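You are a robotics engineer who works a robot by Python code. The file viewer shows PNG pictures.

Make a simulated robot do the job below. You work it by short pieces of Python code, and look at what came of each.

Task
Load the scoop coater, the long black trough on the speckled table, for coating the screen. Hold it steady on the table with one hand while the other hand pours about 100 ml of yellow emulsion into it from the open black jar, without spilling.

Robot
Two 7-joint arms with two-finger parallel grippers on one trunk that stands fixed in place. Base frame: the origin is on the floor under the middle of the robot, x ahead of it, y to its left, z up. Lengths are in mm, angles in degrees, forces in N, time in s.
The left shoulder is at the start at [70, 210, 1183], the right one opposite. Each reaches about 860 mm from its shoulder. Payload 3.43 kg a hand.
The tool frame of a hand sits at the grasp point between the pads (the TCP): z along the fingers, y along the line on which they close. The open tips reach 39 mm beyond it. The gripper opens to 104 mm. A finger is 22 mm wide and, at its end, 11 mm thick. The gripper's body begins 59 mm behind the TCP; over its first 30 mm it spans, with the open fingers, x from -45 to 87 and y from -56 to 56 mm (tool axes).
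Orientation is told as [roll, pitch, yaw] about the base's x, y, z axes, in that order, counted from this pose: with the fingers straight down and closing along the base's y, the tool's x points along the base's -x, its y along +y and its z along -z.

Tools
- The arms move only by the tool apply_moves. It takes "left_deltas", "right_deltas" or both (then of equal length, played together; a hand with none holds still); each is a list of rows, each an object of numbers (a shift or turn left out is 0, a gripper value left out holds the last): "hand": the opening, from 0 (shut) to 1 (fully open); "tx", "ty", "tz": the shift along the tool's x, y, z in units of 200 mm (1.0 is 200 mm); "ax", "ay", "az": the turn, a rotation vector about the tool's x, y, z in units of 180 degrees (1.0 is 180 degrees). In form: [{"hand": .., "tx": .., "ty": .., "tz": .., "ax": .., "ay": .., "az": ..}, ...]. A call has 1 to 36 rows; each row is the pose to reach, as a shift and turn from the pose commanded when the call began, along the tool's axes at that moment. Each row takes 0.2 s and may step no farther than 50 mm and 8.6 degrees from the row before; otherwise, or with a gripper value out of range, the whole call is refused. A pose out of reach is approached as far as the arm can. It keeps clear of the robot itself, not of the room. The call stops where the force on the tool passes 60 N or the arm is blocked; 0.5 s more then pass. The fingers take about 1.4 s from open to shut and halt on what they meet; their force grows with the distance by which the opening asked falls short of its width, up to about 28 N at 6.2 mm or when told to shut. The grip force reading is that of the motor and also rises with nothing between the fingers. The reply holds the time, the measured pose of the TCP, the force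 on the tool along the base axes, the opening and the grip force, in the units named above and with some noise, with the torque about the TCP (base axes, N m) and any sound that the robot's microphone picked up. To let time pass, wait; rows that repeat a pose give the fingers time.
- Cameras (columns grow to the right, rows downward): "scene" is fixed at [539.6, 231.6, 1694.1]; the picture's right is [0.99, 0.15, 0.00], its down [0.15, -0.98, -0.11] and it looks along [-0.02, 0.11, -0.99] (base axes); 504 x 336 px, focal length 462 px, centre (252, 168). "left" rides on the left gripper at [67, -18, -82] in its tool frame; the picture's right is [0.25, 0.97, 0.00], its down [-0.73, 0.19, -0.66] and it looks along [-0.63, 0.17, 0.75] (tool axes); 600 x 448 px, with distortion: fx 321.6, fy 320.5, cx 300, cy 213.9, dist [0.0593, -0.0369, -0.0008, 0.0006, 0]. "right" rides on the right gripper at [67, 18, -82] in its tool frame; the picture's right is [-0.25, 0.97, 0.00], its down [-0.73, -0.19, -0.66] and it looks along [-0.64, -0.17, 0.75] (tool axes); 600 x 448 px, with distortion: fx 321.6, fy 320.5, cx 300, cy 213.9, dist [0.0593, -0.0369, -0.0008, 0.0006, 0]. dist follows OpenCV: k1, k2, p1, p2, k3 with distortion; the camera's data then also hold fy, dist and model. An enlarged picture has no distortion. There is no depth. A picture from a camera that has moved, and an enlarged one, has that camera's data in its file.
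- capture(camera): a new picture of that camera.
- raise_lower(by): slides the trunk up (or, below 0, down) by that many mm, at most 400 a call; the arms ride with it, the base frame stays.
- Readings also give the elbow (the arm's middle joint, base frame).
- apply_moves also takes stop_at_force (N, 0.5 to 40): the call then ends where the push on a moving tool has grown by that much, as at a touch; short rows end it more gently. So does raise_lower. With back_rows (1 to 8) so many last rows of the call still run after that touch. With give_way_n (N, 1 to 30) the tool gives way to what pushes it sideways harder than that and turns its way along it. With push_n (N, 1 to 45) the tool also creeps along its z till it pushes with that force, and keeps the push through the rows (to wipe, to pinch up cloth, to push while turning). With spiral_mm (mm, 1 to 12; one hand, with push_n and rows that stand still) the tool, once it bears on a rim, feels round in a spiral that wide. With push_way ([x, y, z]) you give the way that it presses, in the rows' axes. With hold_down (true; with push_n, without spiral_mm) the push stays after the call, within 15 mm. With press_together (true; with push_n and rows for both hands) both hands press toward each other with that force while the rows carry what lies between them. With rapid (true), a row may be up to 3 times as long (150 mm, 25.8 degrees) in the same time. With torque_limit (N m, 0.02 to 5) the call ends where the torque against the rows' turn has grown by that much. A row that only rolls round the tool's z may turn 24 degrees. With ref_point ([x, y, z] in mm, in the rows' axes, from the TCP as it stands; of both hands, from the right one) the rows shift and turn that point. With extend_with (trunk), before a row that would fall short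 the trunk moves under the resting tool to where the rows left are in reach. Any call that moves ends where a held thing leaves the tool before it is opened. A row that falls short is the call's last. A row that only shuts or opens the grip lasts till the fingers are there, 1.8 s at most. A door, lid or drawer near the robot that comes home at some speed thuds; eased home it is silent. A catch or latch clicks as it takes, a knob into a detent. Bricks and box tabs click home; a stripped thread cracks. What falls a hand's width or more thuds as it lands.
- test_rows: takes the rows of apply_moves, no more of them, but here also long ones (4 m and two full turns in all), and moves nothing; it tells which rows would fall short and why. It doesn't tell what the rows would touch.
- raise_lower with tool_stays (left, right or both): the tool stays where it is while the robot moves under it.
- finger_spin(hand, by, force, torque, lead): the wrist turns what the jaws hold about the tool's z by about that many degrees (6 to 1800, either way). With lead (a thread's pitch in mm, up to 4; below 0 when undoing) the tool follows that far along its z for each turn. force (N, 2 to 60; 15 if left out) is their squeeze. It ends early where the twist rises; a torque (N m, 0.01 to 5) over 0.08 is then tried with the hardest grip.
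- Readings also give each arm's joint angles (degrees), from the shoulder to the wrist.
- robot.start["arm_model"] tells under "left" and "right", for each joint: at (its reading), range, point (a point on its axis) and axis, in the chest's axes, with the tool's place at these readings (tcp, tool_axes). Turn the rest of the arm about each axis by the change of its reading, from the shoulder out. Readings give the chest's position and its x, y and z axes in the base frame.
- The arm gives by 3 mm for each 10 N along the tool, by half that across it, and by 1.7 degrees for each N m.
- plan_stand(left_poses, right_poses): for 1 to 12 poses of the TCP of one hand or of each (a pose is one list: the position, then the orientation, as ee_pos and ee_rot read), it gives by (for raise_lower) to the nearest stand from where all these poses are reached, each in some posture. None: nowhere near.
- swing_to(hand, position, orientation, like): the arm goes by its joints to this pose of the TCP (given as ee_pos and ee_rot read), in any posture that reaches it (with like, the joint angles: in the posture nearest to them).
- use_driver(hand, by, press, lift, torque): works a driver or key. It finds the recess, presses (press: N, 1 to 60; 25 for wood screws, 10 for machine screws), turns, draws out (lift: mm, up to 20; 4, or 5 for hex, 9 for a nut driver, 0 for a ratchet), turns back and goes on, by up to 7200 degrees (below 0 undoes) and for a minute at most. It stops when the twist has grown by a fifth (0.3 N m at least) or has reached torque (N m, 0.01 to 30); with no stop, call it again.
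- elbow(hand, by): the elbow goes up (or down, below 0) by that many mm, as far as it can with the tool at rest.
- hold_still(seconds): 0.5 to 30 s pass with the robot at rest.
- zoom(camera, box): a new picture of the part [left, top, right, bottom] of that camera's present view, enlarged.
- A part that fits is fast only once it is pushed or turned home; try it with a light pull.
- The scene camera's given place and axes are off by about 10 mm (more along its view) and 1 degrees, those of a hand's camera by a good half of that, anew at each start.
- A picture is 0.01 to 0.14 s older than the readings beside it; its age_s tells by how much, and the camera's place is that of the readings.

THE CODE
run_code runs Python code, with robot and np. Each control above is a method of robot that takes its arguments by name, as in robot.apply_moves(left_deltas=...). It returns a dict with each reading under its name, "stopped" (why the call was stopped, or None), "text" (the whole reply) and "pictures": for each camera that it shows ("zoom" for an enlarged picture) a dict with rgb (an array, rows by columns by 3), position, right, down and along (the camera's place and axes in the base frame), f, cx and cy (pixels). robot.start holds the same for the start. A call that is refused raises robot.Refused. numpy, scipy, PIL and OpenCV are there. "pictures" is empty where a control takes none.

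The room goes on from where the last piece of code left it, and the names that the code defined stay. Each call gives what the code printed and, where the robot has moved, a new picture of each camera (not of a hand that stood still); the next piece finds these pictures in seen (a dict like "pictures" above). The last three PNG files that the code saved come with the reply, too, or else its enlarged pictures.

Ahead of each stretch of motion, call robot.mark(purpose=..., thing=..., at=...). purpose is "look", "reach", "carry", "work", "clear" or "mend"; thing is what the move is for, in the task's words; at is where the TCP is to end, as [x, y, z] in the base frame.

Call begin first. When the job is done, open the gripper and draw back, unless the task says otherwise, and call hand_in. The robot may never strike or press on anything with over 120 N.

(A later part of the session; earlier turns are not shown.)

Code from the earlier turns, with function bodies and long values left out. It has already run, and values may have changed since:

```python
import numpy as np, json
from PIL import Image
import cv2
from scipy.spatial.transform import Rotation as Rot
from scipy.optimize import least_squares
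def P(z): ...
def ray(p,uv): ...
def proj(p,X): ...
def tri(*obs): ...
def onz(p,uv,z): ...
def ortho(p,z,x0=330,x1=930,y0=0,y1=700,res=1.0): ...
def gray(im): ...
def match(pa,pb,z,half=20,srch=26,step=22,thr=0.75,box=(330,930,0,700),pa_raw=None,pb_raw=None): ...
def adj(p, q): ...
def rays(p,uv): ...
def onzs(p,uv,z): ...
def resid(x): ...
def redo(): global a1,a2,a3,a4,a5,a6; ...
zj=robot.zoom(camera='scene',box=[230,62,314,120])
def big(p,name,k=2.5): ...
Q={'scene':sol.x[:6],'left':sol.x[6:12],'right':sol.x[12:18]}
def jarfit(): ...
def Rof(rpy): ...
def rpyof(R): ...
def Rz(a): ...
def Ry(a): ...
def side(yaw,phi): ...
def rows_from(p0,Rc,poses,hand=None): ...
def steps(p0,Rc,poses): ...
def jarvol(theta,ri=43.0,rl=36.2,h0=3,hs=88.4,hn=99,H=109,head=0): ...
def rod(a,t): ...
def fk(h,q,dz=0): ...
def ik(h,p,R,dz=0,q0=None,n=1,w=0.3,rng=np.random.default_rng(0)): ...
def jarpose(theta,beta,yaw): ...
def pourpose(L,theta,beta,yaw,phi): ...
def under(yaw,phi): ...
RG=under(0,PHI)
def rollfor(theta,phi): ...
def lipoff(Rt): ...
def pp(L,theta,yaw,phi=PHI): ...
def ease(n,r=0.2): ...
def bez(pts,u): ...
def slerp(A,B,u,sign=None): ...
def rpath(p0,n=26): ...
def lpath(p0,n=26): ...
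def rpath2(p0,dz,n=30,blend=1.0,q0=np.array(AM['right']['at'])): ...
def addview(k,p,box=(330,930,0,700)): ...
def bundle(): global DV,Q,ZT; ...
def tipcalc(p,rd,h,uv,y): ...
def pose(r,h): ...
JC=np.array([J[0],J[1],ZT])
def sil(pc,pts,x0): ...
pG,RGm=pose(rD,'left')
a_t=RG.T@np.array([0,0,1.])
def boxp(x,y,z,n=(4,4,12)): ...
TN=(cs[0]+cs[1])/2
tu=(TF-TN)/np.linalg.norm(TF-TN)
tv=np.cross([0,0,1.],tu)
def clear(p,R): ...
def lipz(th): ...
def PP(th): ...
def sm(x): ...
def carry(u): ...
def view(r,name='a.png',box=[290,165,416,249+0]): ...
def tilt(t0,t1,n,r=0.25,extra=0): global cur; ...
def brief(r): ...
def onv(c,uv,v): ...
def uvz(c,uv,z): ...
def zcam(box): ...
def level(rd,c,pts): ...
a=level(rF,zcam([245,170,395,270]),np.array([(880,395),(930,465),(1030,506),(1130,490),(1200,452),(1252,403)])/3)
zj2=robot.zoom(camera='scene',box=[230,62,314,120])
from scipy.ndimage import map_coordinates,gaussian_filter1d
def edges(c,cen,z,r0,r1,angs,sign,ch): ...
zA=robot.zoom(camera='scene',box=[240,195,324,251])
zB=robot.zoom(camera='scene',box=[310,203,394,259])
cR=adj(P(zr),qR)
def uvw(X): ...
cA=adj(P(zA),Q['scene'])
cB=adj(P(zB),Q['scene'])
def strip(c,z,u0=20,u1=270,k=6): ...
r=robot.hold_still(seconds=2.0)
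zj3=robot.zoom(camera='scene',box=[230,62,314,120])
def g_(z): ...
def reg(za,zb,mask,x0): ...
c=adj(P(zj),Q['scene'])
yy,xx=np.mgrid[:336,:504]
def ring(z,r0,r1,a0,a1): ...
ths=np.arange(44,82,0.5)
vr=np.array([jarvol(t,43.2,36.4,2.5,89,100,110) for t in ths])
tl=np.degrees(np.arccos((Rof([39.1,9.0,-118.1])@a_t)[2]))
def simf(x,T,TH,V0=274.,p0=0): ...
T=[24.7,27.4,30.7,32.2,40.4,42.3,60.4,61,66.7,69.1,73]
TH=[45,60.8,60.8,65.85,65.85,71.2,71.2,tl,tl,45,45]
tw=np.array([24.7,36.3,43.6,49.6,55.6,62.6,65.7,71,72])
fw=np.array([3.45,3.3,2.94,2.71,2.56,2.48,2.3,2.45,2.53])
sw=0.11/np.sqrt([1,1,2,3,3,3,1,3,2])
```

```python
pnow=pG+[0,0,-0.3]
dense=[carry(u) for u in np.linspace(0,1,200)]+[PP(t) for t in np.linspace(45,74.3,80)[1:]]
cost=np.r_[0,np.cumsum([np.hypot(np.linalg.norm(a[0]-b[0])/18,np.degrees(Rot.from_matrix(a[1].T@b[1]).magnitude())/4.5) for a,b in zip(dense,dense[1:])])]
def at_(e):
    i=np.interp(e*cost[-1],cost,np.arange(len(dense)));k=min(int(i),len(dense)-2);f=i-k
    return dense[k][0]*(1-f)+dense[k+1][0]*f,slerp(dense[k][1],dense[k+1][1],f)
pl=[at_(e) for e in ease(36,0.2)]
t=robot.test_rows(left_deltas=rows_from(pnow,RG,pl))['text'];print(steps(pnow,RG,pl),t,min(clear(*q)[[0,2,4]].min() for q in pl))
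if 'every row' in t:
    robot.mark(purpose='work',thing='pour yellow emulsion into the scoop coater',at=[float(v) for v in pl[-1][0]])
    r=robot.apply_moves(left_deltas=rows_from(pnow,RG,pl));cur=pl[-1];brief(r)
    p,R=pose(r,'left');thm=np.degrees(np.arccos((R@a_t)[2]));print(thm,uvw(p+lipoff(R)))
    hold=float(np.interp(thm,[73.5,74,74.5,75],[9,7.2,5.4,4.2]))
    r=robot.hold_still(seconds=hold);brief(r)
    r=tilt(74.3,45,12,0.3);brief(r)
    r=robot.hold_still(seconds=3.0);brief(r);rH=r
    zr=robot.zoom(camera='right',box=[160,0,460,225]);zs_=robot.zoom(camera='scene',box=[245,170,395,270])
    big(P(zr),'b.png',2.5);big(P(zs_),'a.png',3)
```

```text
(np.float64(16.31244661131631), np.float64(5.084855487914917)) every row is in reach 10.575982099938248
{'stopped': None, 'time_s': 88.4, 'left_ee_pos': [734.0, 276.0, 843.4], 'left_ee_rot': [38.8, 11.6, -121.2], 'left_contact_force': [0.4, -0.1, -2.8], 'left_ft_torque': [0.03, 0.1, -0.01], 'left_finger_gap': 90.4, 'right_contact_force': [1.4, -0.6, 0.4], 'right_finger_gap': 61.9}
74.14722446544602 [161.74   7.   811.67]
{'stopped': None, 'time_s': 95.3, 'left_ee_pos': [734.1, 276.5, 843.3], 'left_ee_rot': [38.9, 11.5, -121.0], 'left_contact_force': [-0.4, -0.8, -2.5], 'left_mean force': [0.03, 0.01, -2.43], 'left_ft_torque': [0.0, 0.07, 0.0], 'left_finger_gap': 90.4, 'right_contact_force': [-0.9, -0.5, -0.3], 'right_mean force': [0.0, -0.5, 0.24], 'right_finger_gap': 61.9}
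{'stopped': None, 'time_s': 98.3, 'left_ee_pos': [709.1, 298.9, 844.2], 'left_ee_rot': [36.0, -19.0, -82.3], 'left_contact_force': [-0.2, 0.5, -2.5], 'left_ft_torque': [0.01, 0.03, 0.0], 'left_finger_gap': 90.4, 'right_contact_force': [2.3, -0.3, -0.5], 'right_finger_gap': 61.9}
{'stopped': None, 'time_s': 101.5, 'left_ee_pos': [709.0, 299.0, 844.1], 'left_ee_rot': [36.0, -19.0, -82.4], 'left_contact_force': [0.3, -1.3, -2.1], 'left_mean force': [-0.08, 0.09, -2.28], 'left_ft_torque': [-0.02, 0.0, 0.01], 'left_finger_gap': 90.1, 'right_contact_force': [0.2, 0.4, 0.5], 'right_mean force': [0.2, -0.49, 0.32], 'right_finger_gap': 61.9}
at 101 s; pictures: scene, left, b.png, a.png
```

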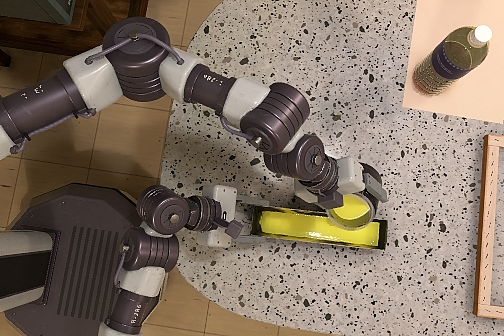

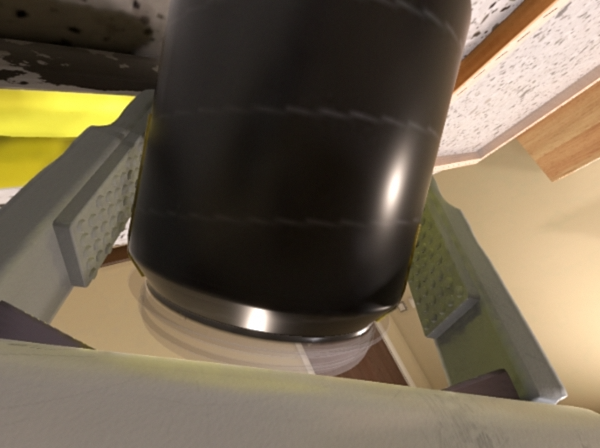

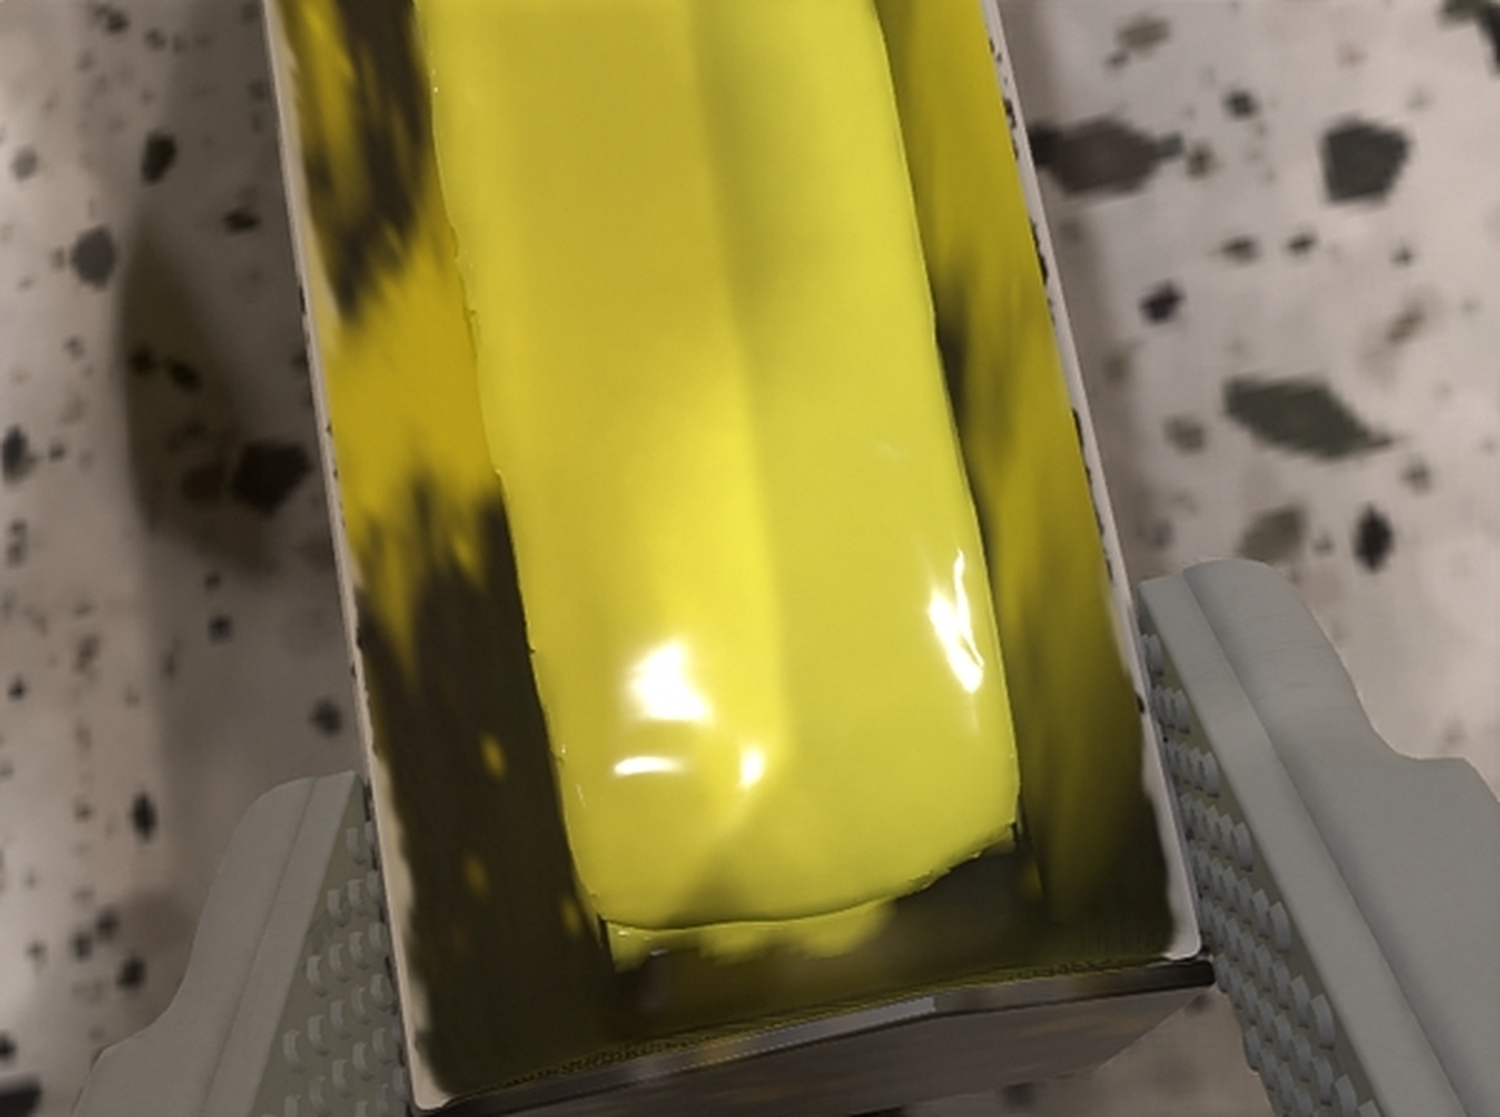

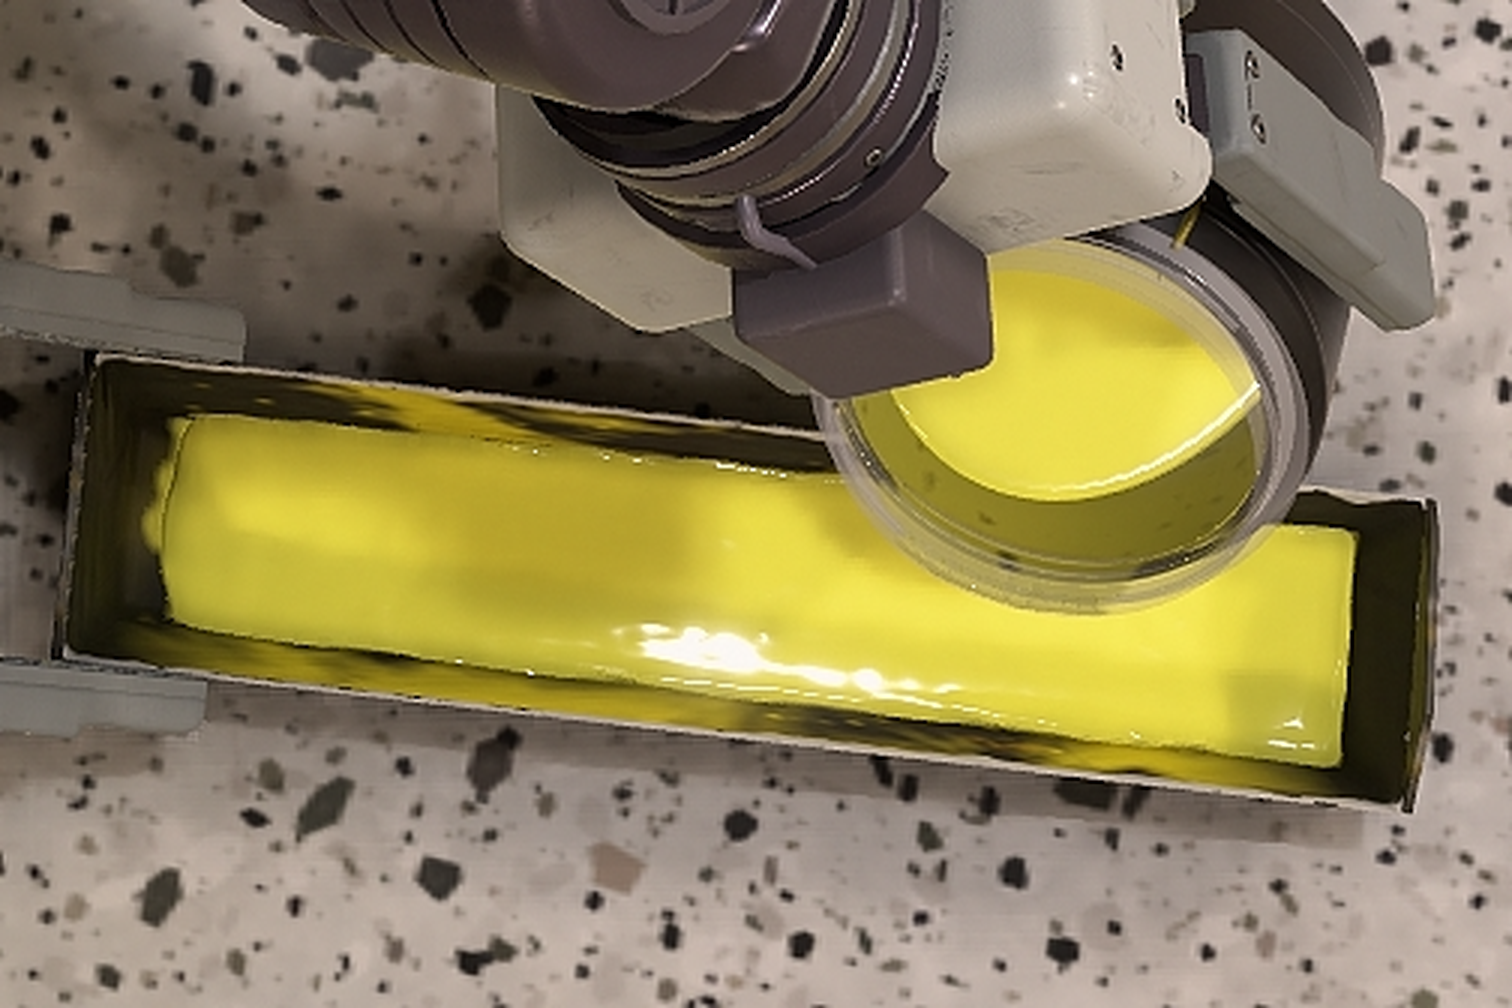

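```python
a2_=level(rH,zcam([245,170,395,270]),np.array([(892,395),(945,464),(1040,498),(1140,480),(1210,440),(1258,395)])/3)
print((a-a2_)*np.pi*43.2**2/1000)
pl=[]
for u in ease(24,0.25):
    p,R=carry(1-u);pl.append((p+[0,0,3*u],R))
t=robot.test_rows(left_deltas=rows_from(cur[0],cur[1],pl))['text'];print(t)
if 'every row' in t:
    robot.mark(purpose='carry',thing='open black jar',at=[float(v) for v in pG])
    r=robot.apply_moves(left_deltas=rows_from(cur[0],cur[1],pl));brief(r);cur=pl[-1]
    dzz=r['left_ee_pos'][2]-799.3
    r=robot.apply_moves(left_deltas=rows_from(cur[0],cur[1],[(cur[0]-[0,0,dzz*k],RG) for k in (0.5,0.8,1)]),stop_at_force=8);print(r['text']);rG=r
```

```text
[ 35.71  20.83  11.03   3.61  -1.84 -12.5 ]
every row is in reach
{'stopped': None, 'time_s': 106.7, 'left_ee_pos': [526.7, 491.5, 804.2], 'left_ee_rot': [0.0, -55.1, -0.3], 'left_contact_force': [-1.5, 0.1, -2.2], 'left_ft_torque': [0.0, 0.03, -0.01], 'left_finger_gap': 90.1, 'right_contact_force': [-0.2, -0.3, 0.0], 'right_finger_gap': 61.9}
time_s: 107.8
left_ee_pos: [526.8, 492.0, 799.3]
left_ee_rot: [0.1, -55.0, -0.2]
left_contact_force: [-0.3, 0.4, -0.9]
left_ft_torque: [0.07, 0.06, 0.02]
left_finger_gap: 90.1
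left_grasp_force: 23.7
left_joint angles: [21.9, 85.5, -50.7, 106.1, -6.2, -19.8, 89.0]
left_elbow: [107.1, 559.3, 1065.1]
right_ee_pos: [536.5, 229.7, 778.3]
right_ee_rot: [-0.2, 49.8, -178.0]
right_contact_force: [0.2, 0.5, 0.1]
right_ft_torque: [0.02, -0.06, -0.03]
right_finger_gap: 61.9
right_grasp_force: 22.6
right_joint angles: [51.0, -17.6, -84.2, 71.6, 10.5, -87.4, -107.1]
right_elbow: [329.8, -74.8, 898.6]
left joints allow a turn about the tool's z of: [260.0, -80.0]
trunk travel left (down, up): [-598.0, 342.0]
chest position: [3.3, 3.3, 1103.3]
chest axes: [[1.0, 0.0, -0.0031], [0.0, 1.0, -0.0031], [0.0031, 0.0031, 1.0]]
at 108 s; pictures: scene, left
```

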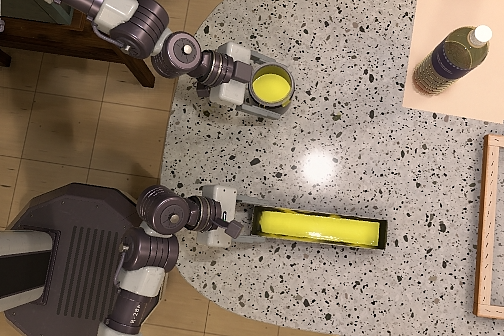

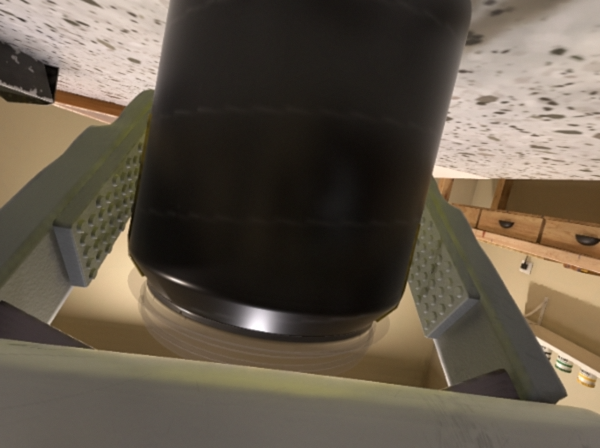

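```python
def jardrop(x0=(0,0)):
    z_=robot.zoom(camera='scene',box=[230,62,314,120]);big(P(z_),'a.png',3)
    mk=ring(831.9,33.5,39,50,150)|ring(831.9,33,39,205,275)
    xm,e=min((reg(zj,z_,mk,(i+.3,j+.3)) for i in (-3,0,3) for j in (-3,0,3)),key=lambda t:t[1]);print('mouth',xm,e)
    print('bottom',reg(zj,z_,ring(739,43.5,46.3,305,335),xm[:2]))
    shv=(onzs(c,np.array([[252+xm[0],125+xm[1]]]),831.9)-onzs(c,np.array([[252.,125]]),831.9))[0,:2];out=[]
    for zq_,cen,zl_ in ((zj,JC[:2],781.4),(z_,JC[:2]+shv,764)):
        cc=adj(P(zq_),Q['scene']);o=[]
        for uv in edges(cc,cen,zl_,41.5,45,np.arange(45,140,5),-1,[.5,.5,0]):
            p0,d=ray(cc,uv);w=p0[:2]-cen;t=np.roots([d[:2]@d[:2],2*w@d[:2],w@w-43.2**2]).real.max();o.append(p0[2]+t*d[2])
        out.append(np.array(o))
    d_=out[0]-out[1];print(shv,d_,d_.mean(),d_.mean()*np.pi*43.2**2/1000)
jardrop()
```

```text
mouth [-1.29 -0.1   1.09 -3.43] 4.933047422275115
bottom (array([1.66, 0.14, 0.94, 7.05]), np.float64(4.523418582990297))
[-0.43 -0.03] [16.47 16.31 16.58 16.72 16.93 16.49 17.23 17.32 17.07 17.5  17.5  17.58 17.58 17.86 17.59 18.56 18.22 18.37 18.66] 17.396233282288676 101.99352206733838
at 108 s; pictures: a.png
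```

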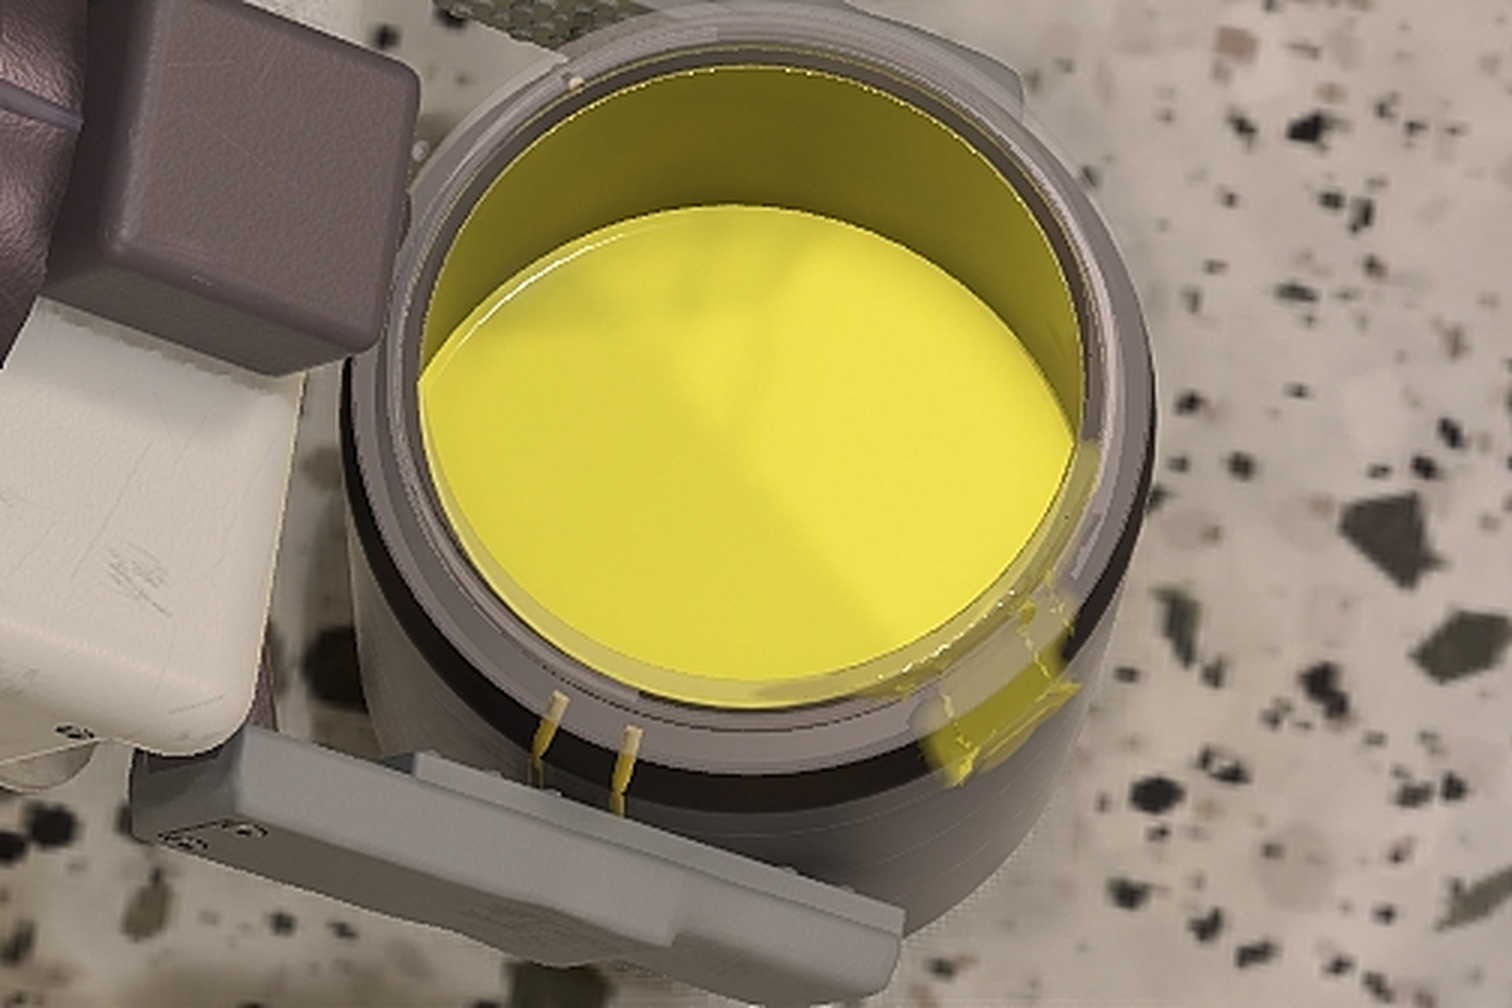

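```python
us=np.r_[0,ease(10,0.3)]
ld=[dict(hand=1.0,tz=float(-140*u/200)) for u in us]
for dR in (120,100,80):
    rd=[dict(hand=0.9,tz=float(-dR*u/200),tx=float(20*u*u/200)) for u in us]
    t=robot.test_rows(left_deltas=ld,right_deltas=rd)['text'];print(dR,t)
    if 'every row' in t:
        p,R=pose(rG,'left')
        robot.mark(purpose='clear',thing='open black jar and scoop coater',at=[float(v) for v in p-140*R[:,2]])
        r=robot.apply_moves(left_deltas=ld,right_deltas=rd);print(r['text'])
        jardrop();big(P(robot.zoom(camera='scene',box=[170,50,470,265])),'b.png',3)
        break
```

```text
120 every row is in reach
time_s: 111.2
left_ee_pos: [411.4, 492.4, 879.3]
left_ee_rot: [0.1, -54.9, 0.4]
left_contact_force: [0.2, -0.3, 0.5]
left_ft_torque: [0.03, 0.0, -0.02]
left_finger_gap: 103.5
left_grasp_force: 0.0
left_joint angles: [17.9, 112.5, -65.8, 127.7, 15.2, -19.2, 94.4]
left_elbow: [45.4, 548.2, 1211.4]
right_ee_pos: [456.8, 227.5, 870.4]
right_ee_rot: [-0.1, 49.7, -177.9]
right_contact_force: [-0.3, 0.1, -0.4]
right_ft_torque: [-0.02, 0.01, 0.0]
right_finger_gap: 93.6
right_grasp_force: 0.1
right_joint angles: [54.9, -18.7, -83.3, 92.4, 9.1, -110.0, -106.0]
right_elbow: [339.7, -68.9, 919.1]
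left joints allow a turn about the tool's z of: [260.0, -70.0]
right joints allow a turn about the tool's z of: [130.0, -30.0]
trunk travel left (down, up): [-598.0, 342.0]
chest position: [4.4, 4.3, 1103.3]
chest axes: [[1.0, 0.0, -0.0025], [0.0, 1.0, -0.0032], [0.0025, 0.0032, 1.0]]
mouth [0.01 1.28 0.99 2.17] 3.072523227238006
bottom (array([0.75, 0.57, 0.96, 4.05]), np.float64(2.5247886780757027))
[ 0.06 -0.43] [16.71 16.53 16.68 16.52 16.55 16.21 16.78 16.96 16.19 16.11 16.1  17.13 16.51 16.4  16.08 16.9  16.58 16.21 16.59] 16.51262387323138 96.81295025623557
at 111 s; pictures: scene, right, left, a.png, b.png
```

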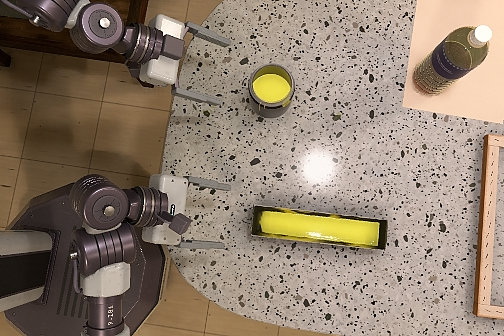

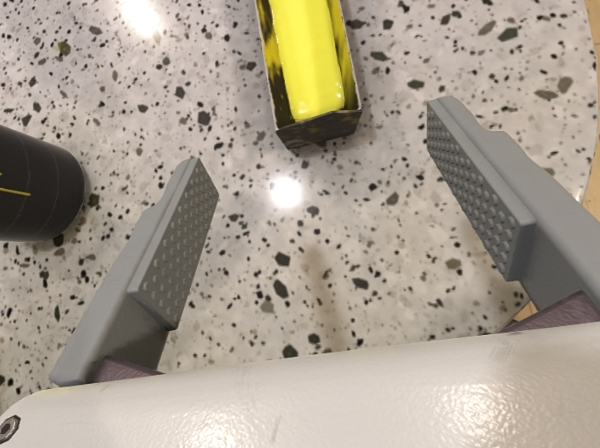

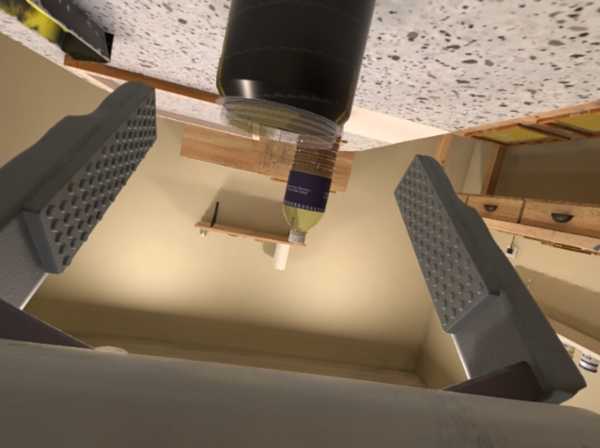

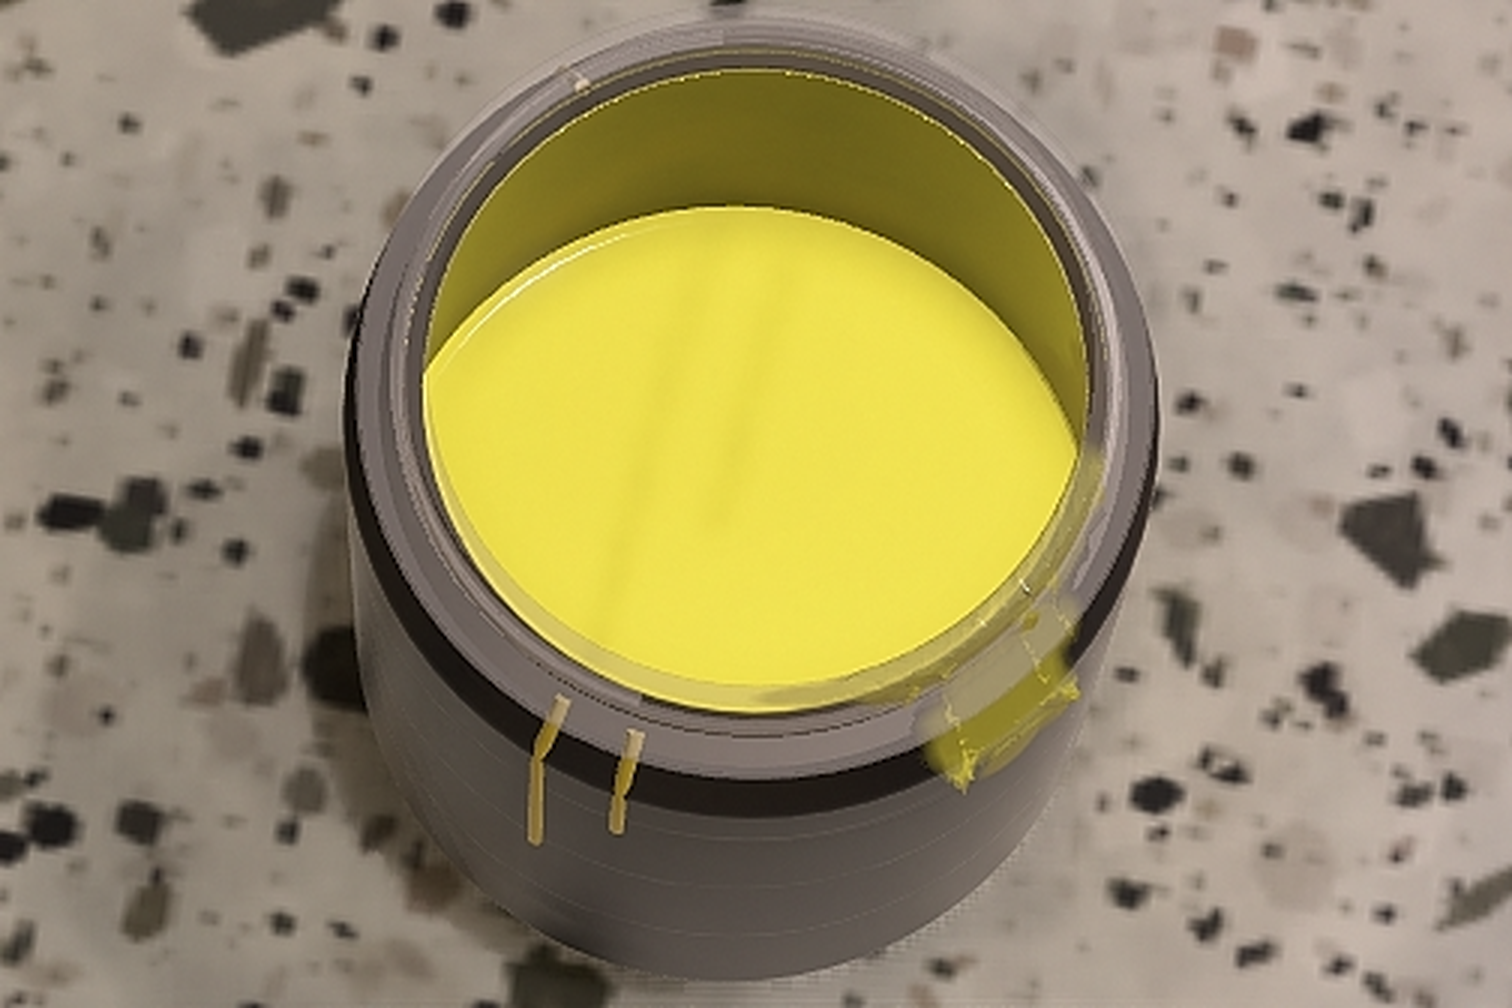

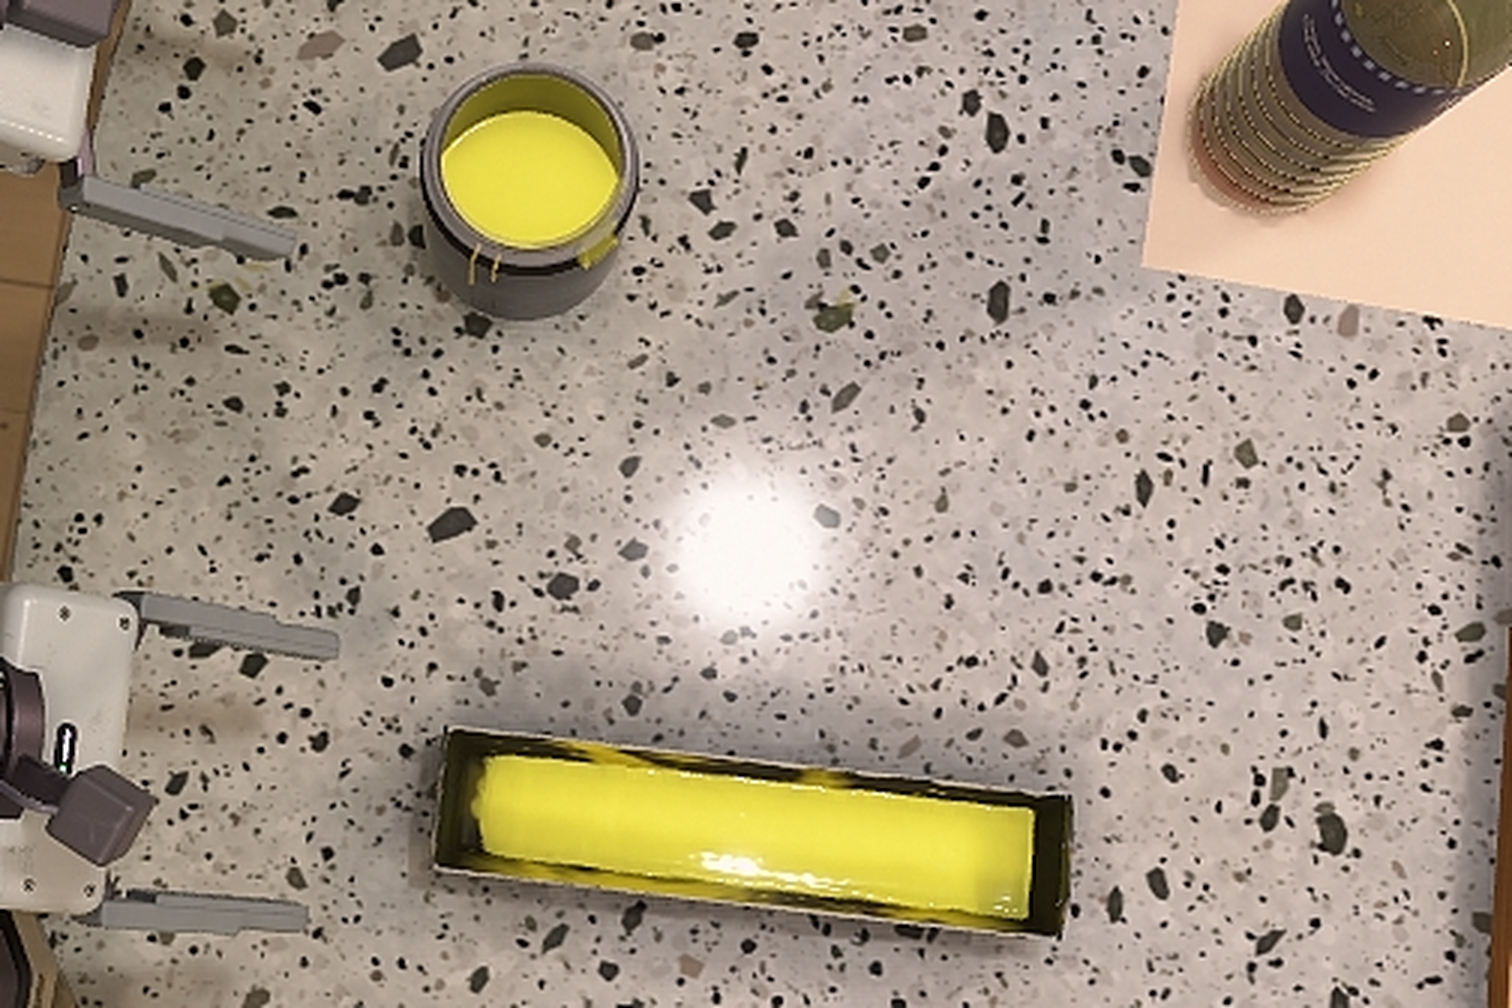

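Request:
hand_in()

```text
Handed in.
```

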